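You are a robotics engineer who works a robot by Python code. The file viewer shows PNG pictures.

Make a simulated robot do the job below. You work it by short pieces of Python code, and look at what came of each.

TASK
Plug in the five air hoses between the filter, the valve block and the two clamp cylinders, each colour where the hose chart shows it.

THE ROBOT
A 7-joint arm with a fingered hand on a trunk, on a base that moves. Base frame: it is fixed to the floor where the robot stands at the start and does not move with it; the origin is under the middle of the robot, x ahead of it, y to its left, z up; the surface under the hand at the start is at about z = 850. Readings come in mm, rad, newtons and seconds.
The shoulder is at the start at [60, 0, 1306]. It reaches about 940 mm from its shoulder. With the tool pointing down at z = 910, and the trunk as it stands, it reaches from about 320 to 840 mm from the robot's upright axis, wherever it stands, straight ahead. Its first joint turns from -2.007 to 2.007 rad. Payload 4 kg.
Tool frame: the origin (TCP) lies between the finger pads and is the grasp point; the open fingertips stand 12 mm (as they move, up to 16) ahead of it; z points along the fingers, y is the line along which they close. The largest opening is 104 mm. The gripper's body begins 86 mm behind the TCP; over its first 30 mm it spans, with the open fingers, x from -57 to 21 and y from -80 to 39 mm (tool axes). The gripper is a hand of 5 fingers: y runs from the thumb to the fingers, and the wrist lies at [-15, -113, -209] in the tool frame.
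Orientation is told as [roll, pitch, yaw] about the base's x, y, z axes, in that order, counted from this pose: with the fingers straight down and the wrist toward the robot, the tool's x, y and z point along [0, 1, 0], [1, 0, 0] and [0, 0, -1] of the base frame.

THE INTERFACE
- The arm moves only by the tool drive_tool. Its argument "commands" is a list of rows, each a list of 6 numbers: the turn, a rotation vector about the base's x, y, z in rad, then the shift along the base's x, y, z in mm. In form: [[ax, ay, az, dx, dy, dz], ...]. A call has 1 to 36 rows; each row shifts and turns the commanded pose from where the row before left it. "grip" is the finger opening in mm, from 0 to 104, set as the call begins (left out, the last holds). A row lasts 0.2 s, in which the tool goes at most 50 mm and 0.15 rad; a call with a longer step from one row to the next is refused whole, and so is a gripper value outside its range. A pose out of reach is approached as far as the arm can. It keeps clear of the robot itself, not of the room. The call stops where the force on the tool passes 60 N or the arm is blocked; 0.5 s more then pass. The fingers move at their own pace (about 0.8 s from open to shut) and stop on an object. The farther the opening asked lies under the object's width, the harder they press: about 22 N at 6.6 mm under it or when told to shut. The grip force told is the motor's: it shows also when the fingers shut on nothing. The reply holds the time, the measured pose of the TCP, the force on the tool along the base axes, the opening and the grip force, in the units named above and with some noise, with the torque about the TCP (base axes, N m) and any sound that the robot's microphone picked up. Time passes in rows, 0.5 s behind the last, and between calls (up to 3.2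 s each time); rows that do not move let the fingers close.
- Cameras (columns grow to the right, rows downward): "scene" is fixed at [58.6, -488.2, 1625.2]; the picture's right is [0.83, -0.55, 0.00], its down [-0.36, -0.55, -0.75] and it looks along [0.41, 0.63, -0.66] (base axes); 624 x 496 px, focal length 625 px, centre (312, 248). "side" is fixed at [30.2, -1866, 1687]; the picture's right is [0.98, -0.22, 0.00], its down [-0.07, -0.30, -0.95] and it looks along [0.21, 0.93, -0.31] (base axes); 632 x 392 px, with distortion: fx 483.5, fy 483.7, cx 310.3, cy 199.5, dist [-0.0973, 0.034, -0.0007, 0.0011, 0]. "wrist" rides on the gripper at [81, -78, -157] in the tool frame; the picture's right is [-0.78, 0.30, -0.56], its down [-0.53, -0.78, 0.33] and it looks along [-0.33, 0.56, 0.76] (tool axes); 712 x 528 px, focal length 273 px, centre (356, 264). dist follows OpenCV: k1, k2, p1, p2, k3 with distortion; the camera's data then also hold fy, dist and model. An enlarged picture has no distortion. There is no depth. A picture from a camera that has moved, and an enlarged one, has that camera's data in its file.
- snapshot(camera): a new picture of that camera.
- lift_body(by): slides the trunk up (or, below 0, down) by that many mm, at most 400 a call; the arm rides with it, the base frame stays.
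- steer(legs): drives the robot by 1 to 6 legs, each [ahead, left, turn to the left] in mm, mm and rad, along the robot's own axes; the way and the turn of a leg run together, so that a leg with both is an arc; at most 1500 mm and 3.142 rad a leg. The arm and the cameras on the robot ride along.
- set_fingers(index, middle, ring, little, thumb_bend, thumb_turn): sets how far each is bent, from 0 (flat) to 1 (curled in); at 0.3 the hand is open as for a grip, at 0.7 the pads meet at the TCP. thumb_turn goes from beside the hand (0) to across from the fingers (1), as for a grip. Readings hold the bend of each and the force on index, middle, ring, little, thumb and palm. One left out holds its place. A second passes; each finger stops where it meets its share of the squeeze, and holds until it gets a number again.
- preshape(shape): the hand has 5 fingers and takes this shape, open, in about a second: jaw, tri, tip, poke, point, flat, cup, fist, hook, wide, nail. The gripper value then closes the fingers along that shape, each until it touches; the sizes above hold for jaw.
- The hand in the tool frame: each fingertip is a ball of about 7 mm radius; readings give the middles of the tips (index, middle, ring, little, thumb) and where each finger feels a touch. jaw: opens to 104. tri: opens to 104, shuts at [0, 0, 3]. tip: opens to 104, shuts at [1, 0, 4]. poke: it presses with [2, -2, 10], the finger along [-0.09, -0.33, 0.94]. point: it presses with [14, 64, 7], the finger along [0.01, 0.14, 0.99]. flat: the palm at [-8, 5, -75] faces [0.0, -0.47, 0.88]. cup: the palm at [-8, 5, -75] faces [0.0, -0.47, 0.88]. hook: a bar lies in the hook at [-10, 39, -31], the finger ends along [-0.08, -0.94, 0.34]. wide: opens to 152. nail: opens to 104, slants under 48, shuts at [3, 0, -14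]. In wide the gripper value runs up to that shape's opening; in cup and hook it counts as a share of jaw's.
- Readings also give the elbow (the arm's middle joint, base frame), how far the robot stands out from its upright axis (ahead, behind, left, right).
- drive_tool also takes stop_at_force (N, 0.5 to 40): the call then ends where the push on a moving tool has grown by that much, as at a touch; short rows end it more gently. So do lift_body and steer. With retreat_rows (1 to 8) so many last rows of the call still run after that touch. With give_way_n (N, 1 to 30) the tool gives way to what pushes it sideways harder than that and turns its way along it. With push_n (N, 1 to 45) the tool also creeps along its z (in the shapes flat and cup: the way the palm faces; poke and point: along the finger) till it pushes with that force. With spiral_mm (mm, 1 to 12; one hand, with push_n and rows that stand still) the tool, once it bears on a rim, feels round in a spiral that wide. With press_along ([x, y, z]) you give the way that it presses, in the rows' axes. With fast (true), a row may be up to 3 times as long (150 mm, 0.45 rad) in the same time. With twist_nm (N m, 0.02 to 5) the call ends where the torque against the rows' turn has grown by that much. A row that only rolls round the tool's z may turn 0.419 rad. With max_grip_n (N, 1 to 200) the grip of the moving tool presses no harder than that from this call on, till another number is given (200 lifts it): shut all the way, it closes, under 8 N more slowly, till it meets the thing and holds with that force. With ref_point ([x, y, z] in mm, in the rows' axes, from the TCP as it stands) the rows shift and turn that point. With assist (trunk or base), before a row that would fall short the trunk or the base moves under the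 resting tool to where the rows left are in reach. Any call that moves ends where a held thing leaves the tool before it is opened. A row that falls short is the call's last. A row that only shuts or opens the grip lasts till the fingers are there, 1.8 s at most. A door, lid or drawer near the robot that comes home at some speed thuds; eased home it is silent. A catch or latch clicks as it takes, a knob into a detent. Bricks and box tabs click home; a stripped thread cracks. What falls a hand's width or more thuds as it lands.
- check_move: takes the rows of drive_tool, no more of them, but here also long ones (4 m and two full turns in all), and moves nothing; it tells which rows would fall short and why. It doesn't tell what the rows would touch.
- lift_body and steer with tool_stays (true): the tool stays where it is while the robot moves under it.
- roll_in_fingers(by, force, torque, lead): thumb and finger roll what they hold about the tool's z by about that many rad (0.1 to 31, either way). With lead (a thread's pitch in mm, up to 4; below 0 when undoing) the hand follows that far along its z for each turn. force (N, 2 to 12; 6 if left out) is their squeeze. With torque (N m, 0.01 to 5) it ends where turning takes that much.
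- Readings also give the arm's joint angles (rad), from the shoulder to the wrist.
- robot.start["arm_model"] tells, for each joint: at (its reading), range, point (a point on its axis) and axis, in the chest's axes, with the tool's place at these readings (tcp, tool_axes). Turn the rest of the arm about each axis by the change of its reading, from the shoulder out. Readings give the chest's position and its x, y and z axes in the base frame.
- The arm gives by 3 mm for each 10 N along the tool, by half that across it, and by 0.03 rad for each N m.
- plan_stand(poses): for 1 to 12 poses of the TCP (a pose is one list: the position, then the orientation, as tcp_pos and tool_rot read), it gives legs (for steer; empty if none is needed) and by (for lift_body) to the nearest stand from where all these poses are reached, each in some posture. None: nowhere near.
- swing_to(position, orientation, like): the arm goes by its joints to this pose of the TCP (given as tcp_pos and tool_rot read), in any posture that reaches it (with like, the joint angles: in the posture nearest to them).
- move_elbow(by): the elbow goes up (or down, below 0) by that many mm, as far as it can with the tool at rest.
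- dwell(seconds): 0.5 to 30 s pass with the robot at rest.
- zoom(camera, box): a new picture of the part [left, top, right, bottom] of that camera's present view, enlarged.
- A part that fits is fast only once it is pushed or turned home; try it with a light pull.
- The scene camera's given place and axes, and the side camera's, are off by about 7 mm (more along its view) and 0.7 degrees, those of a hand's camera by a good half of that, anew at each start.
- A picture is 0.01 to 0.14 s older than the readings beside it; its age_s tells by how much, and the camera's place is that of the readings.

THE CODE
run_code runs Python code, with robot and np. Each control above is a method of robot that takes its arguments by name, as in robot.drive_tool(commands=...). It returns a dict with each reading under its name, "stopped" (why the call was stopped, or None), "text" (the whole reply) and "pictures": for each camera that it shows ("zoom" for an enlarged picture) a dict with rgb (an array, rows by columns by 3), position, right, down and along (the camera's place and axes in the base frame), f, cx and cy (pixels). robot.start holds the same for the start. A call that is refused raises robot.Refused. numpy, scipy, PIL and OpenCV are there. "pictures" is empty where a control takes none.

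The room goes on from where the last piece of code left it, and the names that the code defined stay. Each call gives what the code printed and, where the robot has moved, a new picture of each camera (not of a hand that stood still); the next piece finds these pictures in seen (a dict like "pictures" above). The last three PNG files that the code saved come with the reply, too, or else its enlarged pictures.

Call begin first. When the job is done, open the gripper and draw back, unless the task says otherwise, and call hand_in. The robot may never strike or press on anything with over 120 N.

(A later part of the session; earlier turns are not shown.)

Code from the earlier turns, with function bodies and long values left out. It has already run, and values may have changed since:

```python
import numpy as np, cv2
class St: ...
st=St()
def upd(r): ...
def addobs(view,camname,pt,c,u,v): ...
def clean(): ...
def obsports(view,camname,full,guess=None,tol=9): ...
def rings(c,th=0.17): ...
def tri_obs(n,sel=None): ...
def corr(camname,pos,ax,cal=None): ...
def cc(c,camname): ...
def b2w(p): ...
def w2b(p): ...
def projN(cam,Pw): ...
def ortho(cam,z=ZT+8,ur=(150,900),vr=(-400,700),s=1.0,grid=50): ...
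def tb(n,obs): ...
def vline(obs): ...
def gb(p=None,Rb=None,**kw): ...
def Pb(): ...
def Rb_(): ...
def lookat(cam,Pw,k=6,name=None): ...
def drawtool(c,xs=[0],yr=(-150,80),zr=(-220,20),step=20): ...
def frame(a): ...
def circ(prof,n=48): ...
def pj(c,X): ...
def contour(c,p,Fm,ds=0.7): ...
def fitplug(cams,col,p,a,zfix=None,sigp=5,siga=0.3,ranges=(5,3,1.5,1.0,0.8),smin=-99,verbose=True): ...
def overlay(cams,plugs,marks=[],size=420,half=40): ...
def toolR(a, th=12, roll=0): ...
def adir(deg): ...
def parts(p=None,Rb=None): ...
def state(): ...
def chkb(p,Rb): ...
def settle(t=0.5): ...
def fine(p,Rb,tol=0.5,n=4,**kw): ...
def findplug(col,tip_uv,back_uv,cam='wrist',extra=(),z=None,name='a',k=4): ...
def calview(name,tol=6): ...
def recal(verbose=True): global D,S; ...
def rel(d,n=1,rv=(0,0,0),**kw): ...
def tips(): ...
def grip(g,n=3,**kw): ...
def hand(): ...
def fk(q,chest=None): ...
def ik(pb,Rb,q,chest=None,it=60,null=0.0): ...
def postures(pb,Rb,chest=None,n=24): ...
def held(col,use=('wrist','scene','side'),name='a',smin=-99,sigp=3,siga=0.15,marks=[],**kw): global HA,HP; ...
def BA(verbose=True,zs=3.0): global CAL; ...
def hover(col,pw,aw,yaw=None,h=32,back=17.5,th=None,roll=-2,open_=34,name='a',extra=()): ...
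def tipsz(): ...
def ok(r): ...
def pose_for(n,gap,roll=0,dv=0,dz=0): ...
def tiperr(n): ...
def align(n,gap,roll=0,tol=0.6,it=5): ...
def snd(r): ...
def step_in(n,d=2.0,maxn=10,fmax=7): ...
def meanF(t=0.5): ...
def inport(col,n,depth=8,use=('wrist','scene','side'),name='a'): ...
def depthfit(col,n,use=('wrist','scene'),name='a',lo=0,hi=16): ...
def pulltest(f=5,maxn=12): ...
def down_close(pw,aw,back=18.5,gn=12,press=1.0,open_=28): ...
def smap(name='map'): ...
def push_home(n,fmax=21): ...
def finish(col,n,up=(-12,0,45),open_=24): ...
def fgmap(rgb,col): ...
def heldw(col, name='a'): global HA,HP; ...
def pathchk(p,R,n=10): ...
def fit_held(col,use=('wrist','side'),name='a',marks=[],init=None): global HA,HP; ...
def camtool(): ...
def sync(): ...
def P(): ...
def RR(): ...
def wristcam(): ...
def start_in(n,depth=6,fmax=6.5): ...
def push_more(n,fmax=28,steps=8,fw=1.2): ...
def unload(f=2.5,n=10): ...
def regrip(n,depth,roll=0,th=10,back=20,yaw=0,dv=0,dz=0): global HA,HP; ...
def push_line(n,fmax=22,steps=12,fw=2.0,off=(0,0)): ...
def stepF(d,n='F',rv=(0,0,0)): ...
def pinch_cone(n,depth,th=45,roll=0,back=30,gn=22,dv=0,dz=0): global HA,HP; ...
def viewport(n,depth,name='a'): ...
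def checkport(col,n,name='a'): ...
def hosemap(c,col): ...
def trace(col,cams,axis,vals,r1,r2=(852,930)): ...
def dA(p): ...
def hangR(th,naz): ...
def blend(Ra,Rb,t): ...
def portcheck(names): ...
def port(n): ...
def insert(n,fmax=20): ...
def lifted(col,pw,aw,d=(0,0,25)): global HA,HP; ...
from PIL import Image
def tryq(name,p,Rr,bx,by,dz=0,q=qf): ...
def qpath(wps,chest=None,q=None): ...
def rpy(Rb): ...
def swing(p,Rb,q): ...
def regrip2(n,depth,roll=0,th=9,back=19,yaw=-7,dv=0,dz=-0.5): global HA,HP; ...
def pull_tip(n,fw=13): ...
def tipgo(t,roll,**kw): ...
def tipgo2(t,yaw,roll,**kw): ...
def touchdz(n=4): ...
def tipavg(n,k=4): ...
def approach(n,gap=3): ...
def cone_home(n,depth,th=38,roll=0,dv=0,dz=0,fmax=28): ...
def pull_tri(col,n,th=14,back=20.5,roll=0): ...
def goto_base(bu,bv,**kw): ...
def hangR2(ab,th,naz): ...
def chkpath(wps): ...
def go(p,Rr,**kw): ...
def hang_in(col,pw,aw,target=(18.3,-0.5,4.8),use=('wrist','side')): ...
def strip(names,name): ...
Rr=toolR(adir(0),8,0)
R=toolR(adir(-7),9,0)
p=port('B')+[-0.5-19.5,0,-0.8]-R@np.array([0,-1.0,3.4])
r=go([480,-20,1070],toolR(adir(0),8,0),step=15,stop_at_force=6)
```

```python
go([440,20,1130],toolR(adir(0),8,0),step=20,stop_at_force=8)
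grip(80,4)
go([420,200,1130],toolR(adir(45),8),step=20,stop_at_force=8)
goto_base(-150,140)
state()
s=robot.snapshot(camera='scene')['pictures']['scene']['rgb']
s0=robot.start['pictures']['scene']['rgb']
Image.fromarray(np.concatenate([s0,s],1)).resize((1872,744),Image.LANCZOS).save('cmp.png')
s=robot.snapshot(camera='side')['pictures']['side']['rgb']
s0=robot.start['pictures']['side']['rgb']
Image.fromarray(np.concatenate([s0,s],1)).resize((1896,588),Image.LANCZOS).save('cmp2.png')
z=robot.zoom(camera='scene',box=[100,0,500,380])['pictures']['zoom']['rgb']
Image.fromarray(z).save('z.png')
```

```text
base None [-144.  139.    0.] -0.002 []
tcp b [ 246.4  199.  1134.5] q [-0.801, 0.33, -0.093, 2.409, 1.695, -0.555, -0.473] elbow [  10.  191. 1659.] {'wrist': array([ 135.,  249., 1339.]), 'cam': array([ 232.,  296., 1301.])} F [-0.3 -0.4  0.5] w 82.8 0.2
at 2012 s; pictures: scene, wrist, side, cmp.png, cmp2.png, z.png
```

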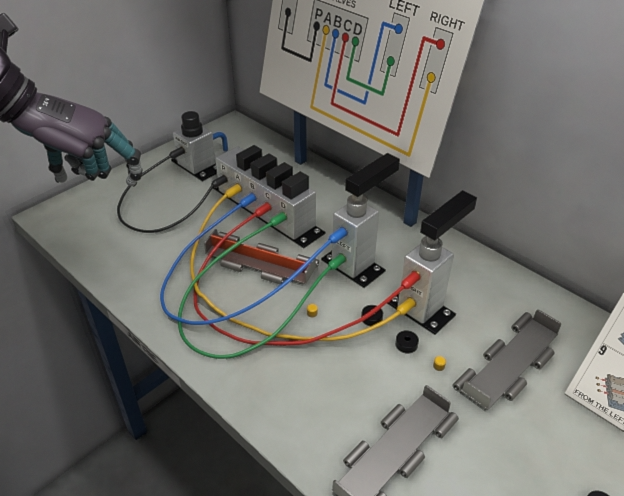

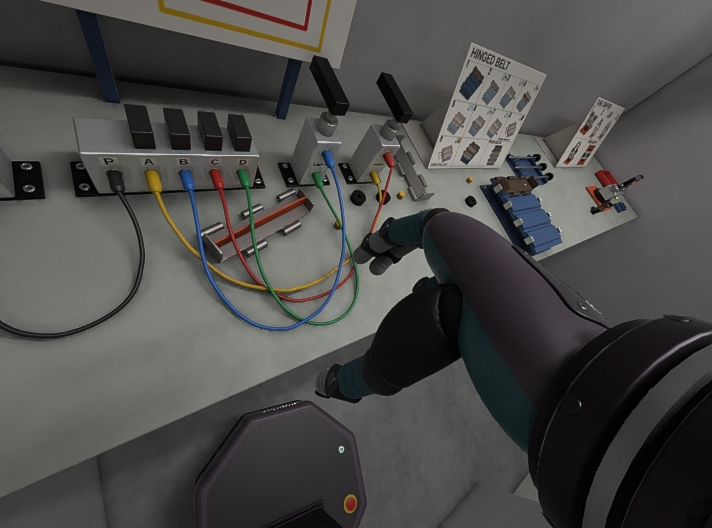

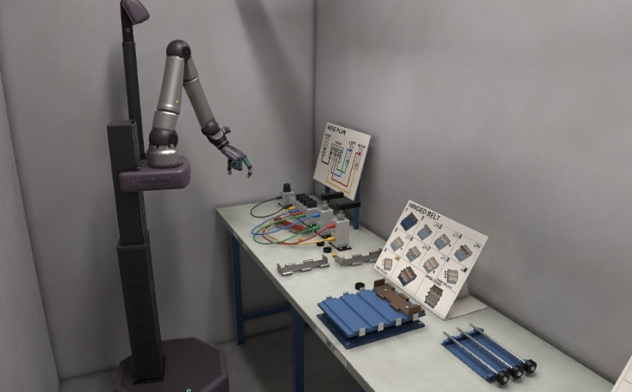

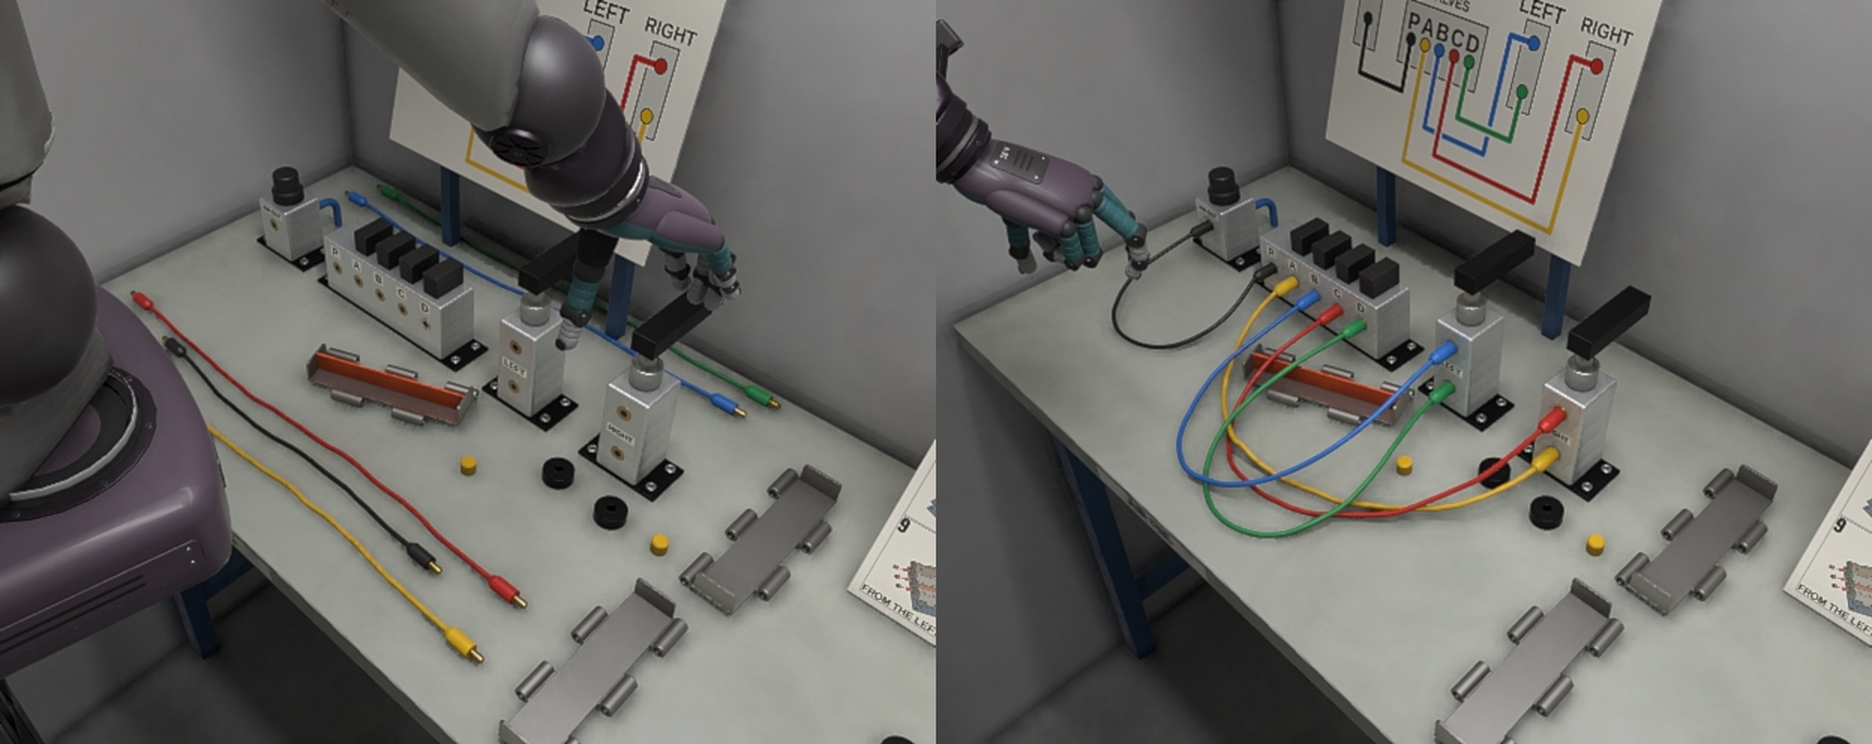

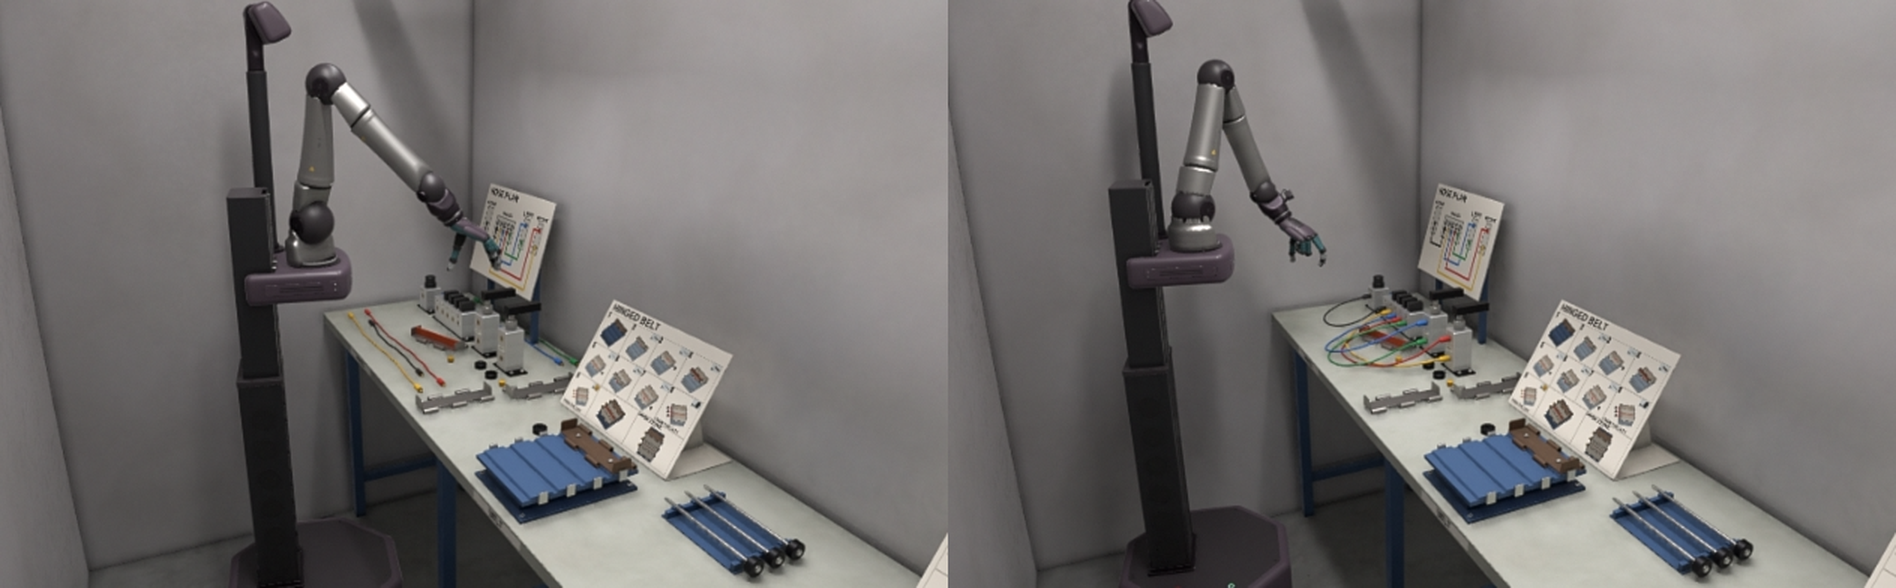

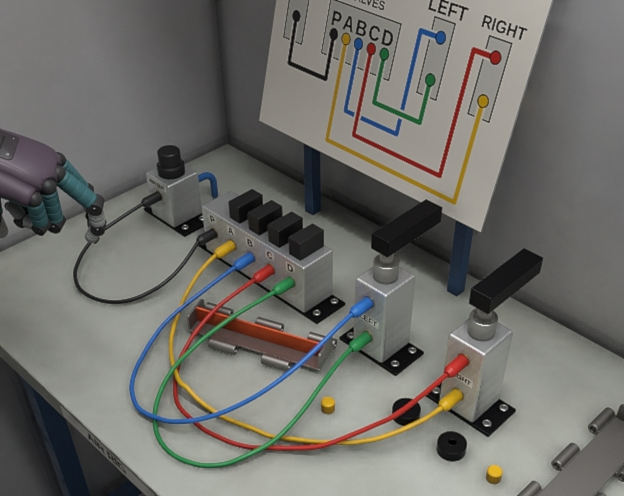

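Request:
hand_in()

```text
Handed in.
```

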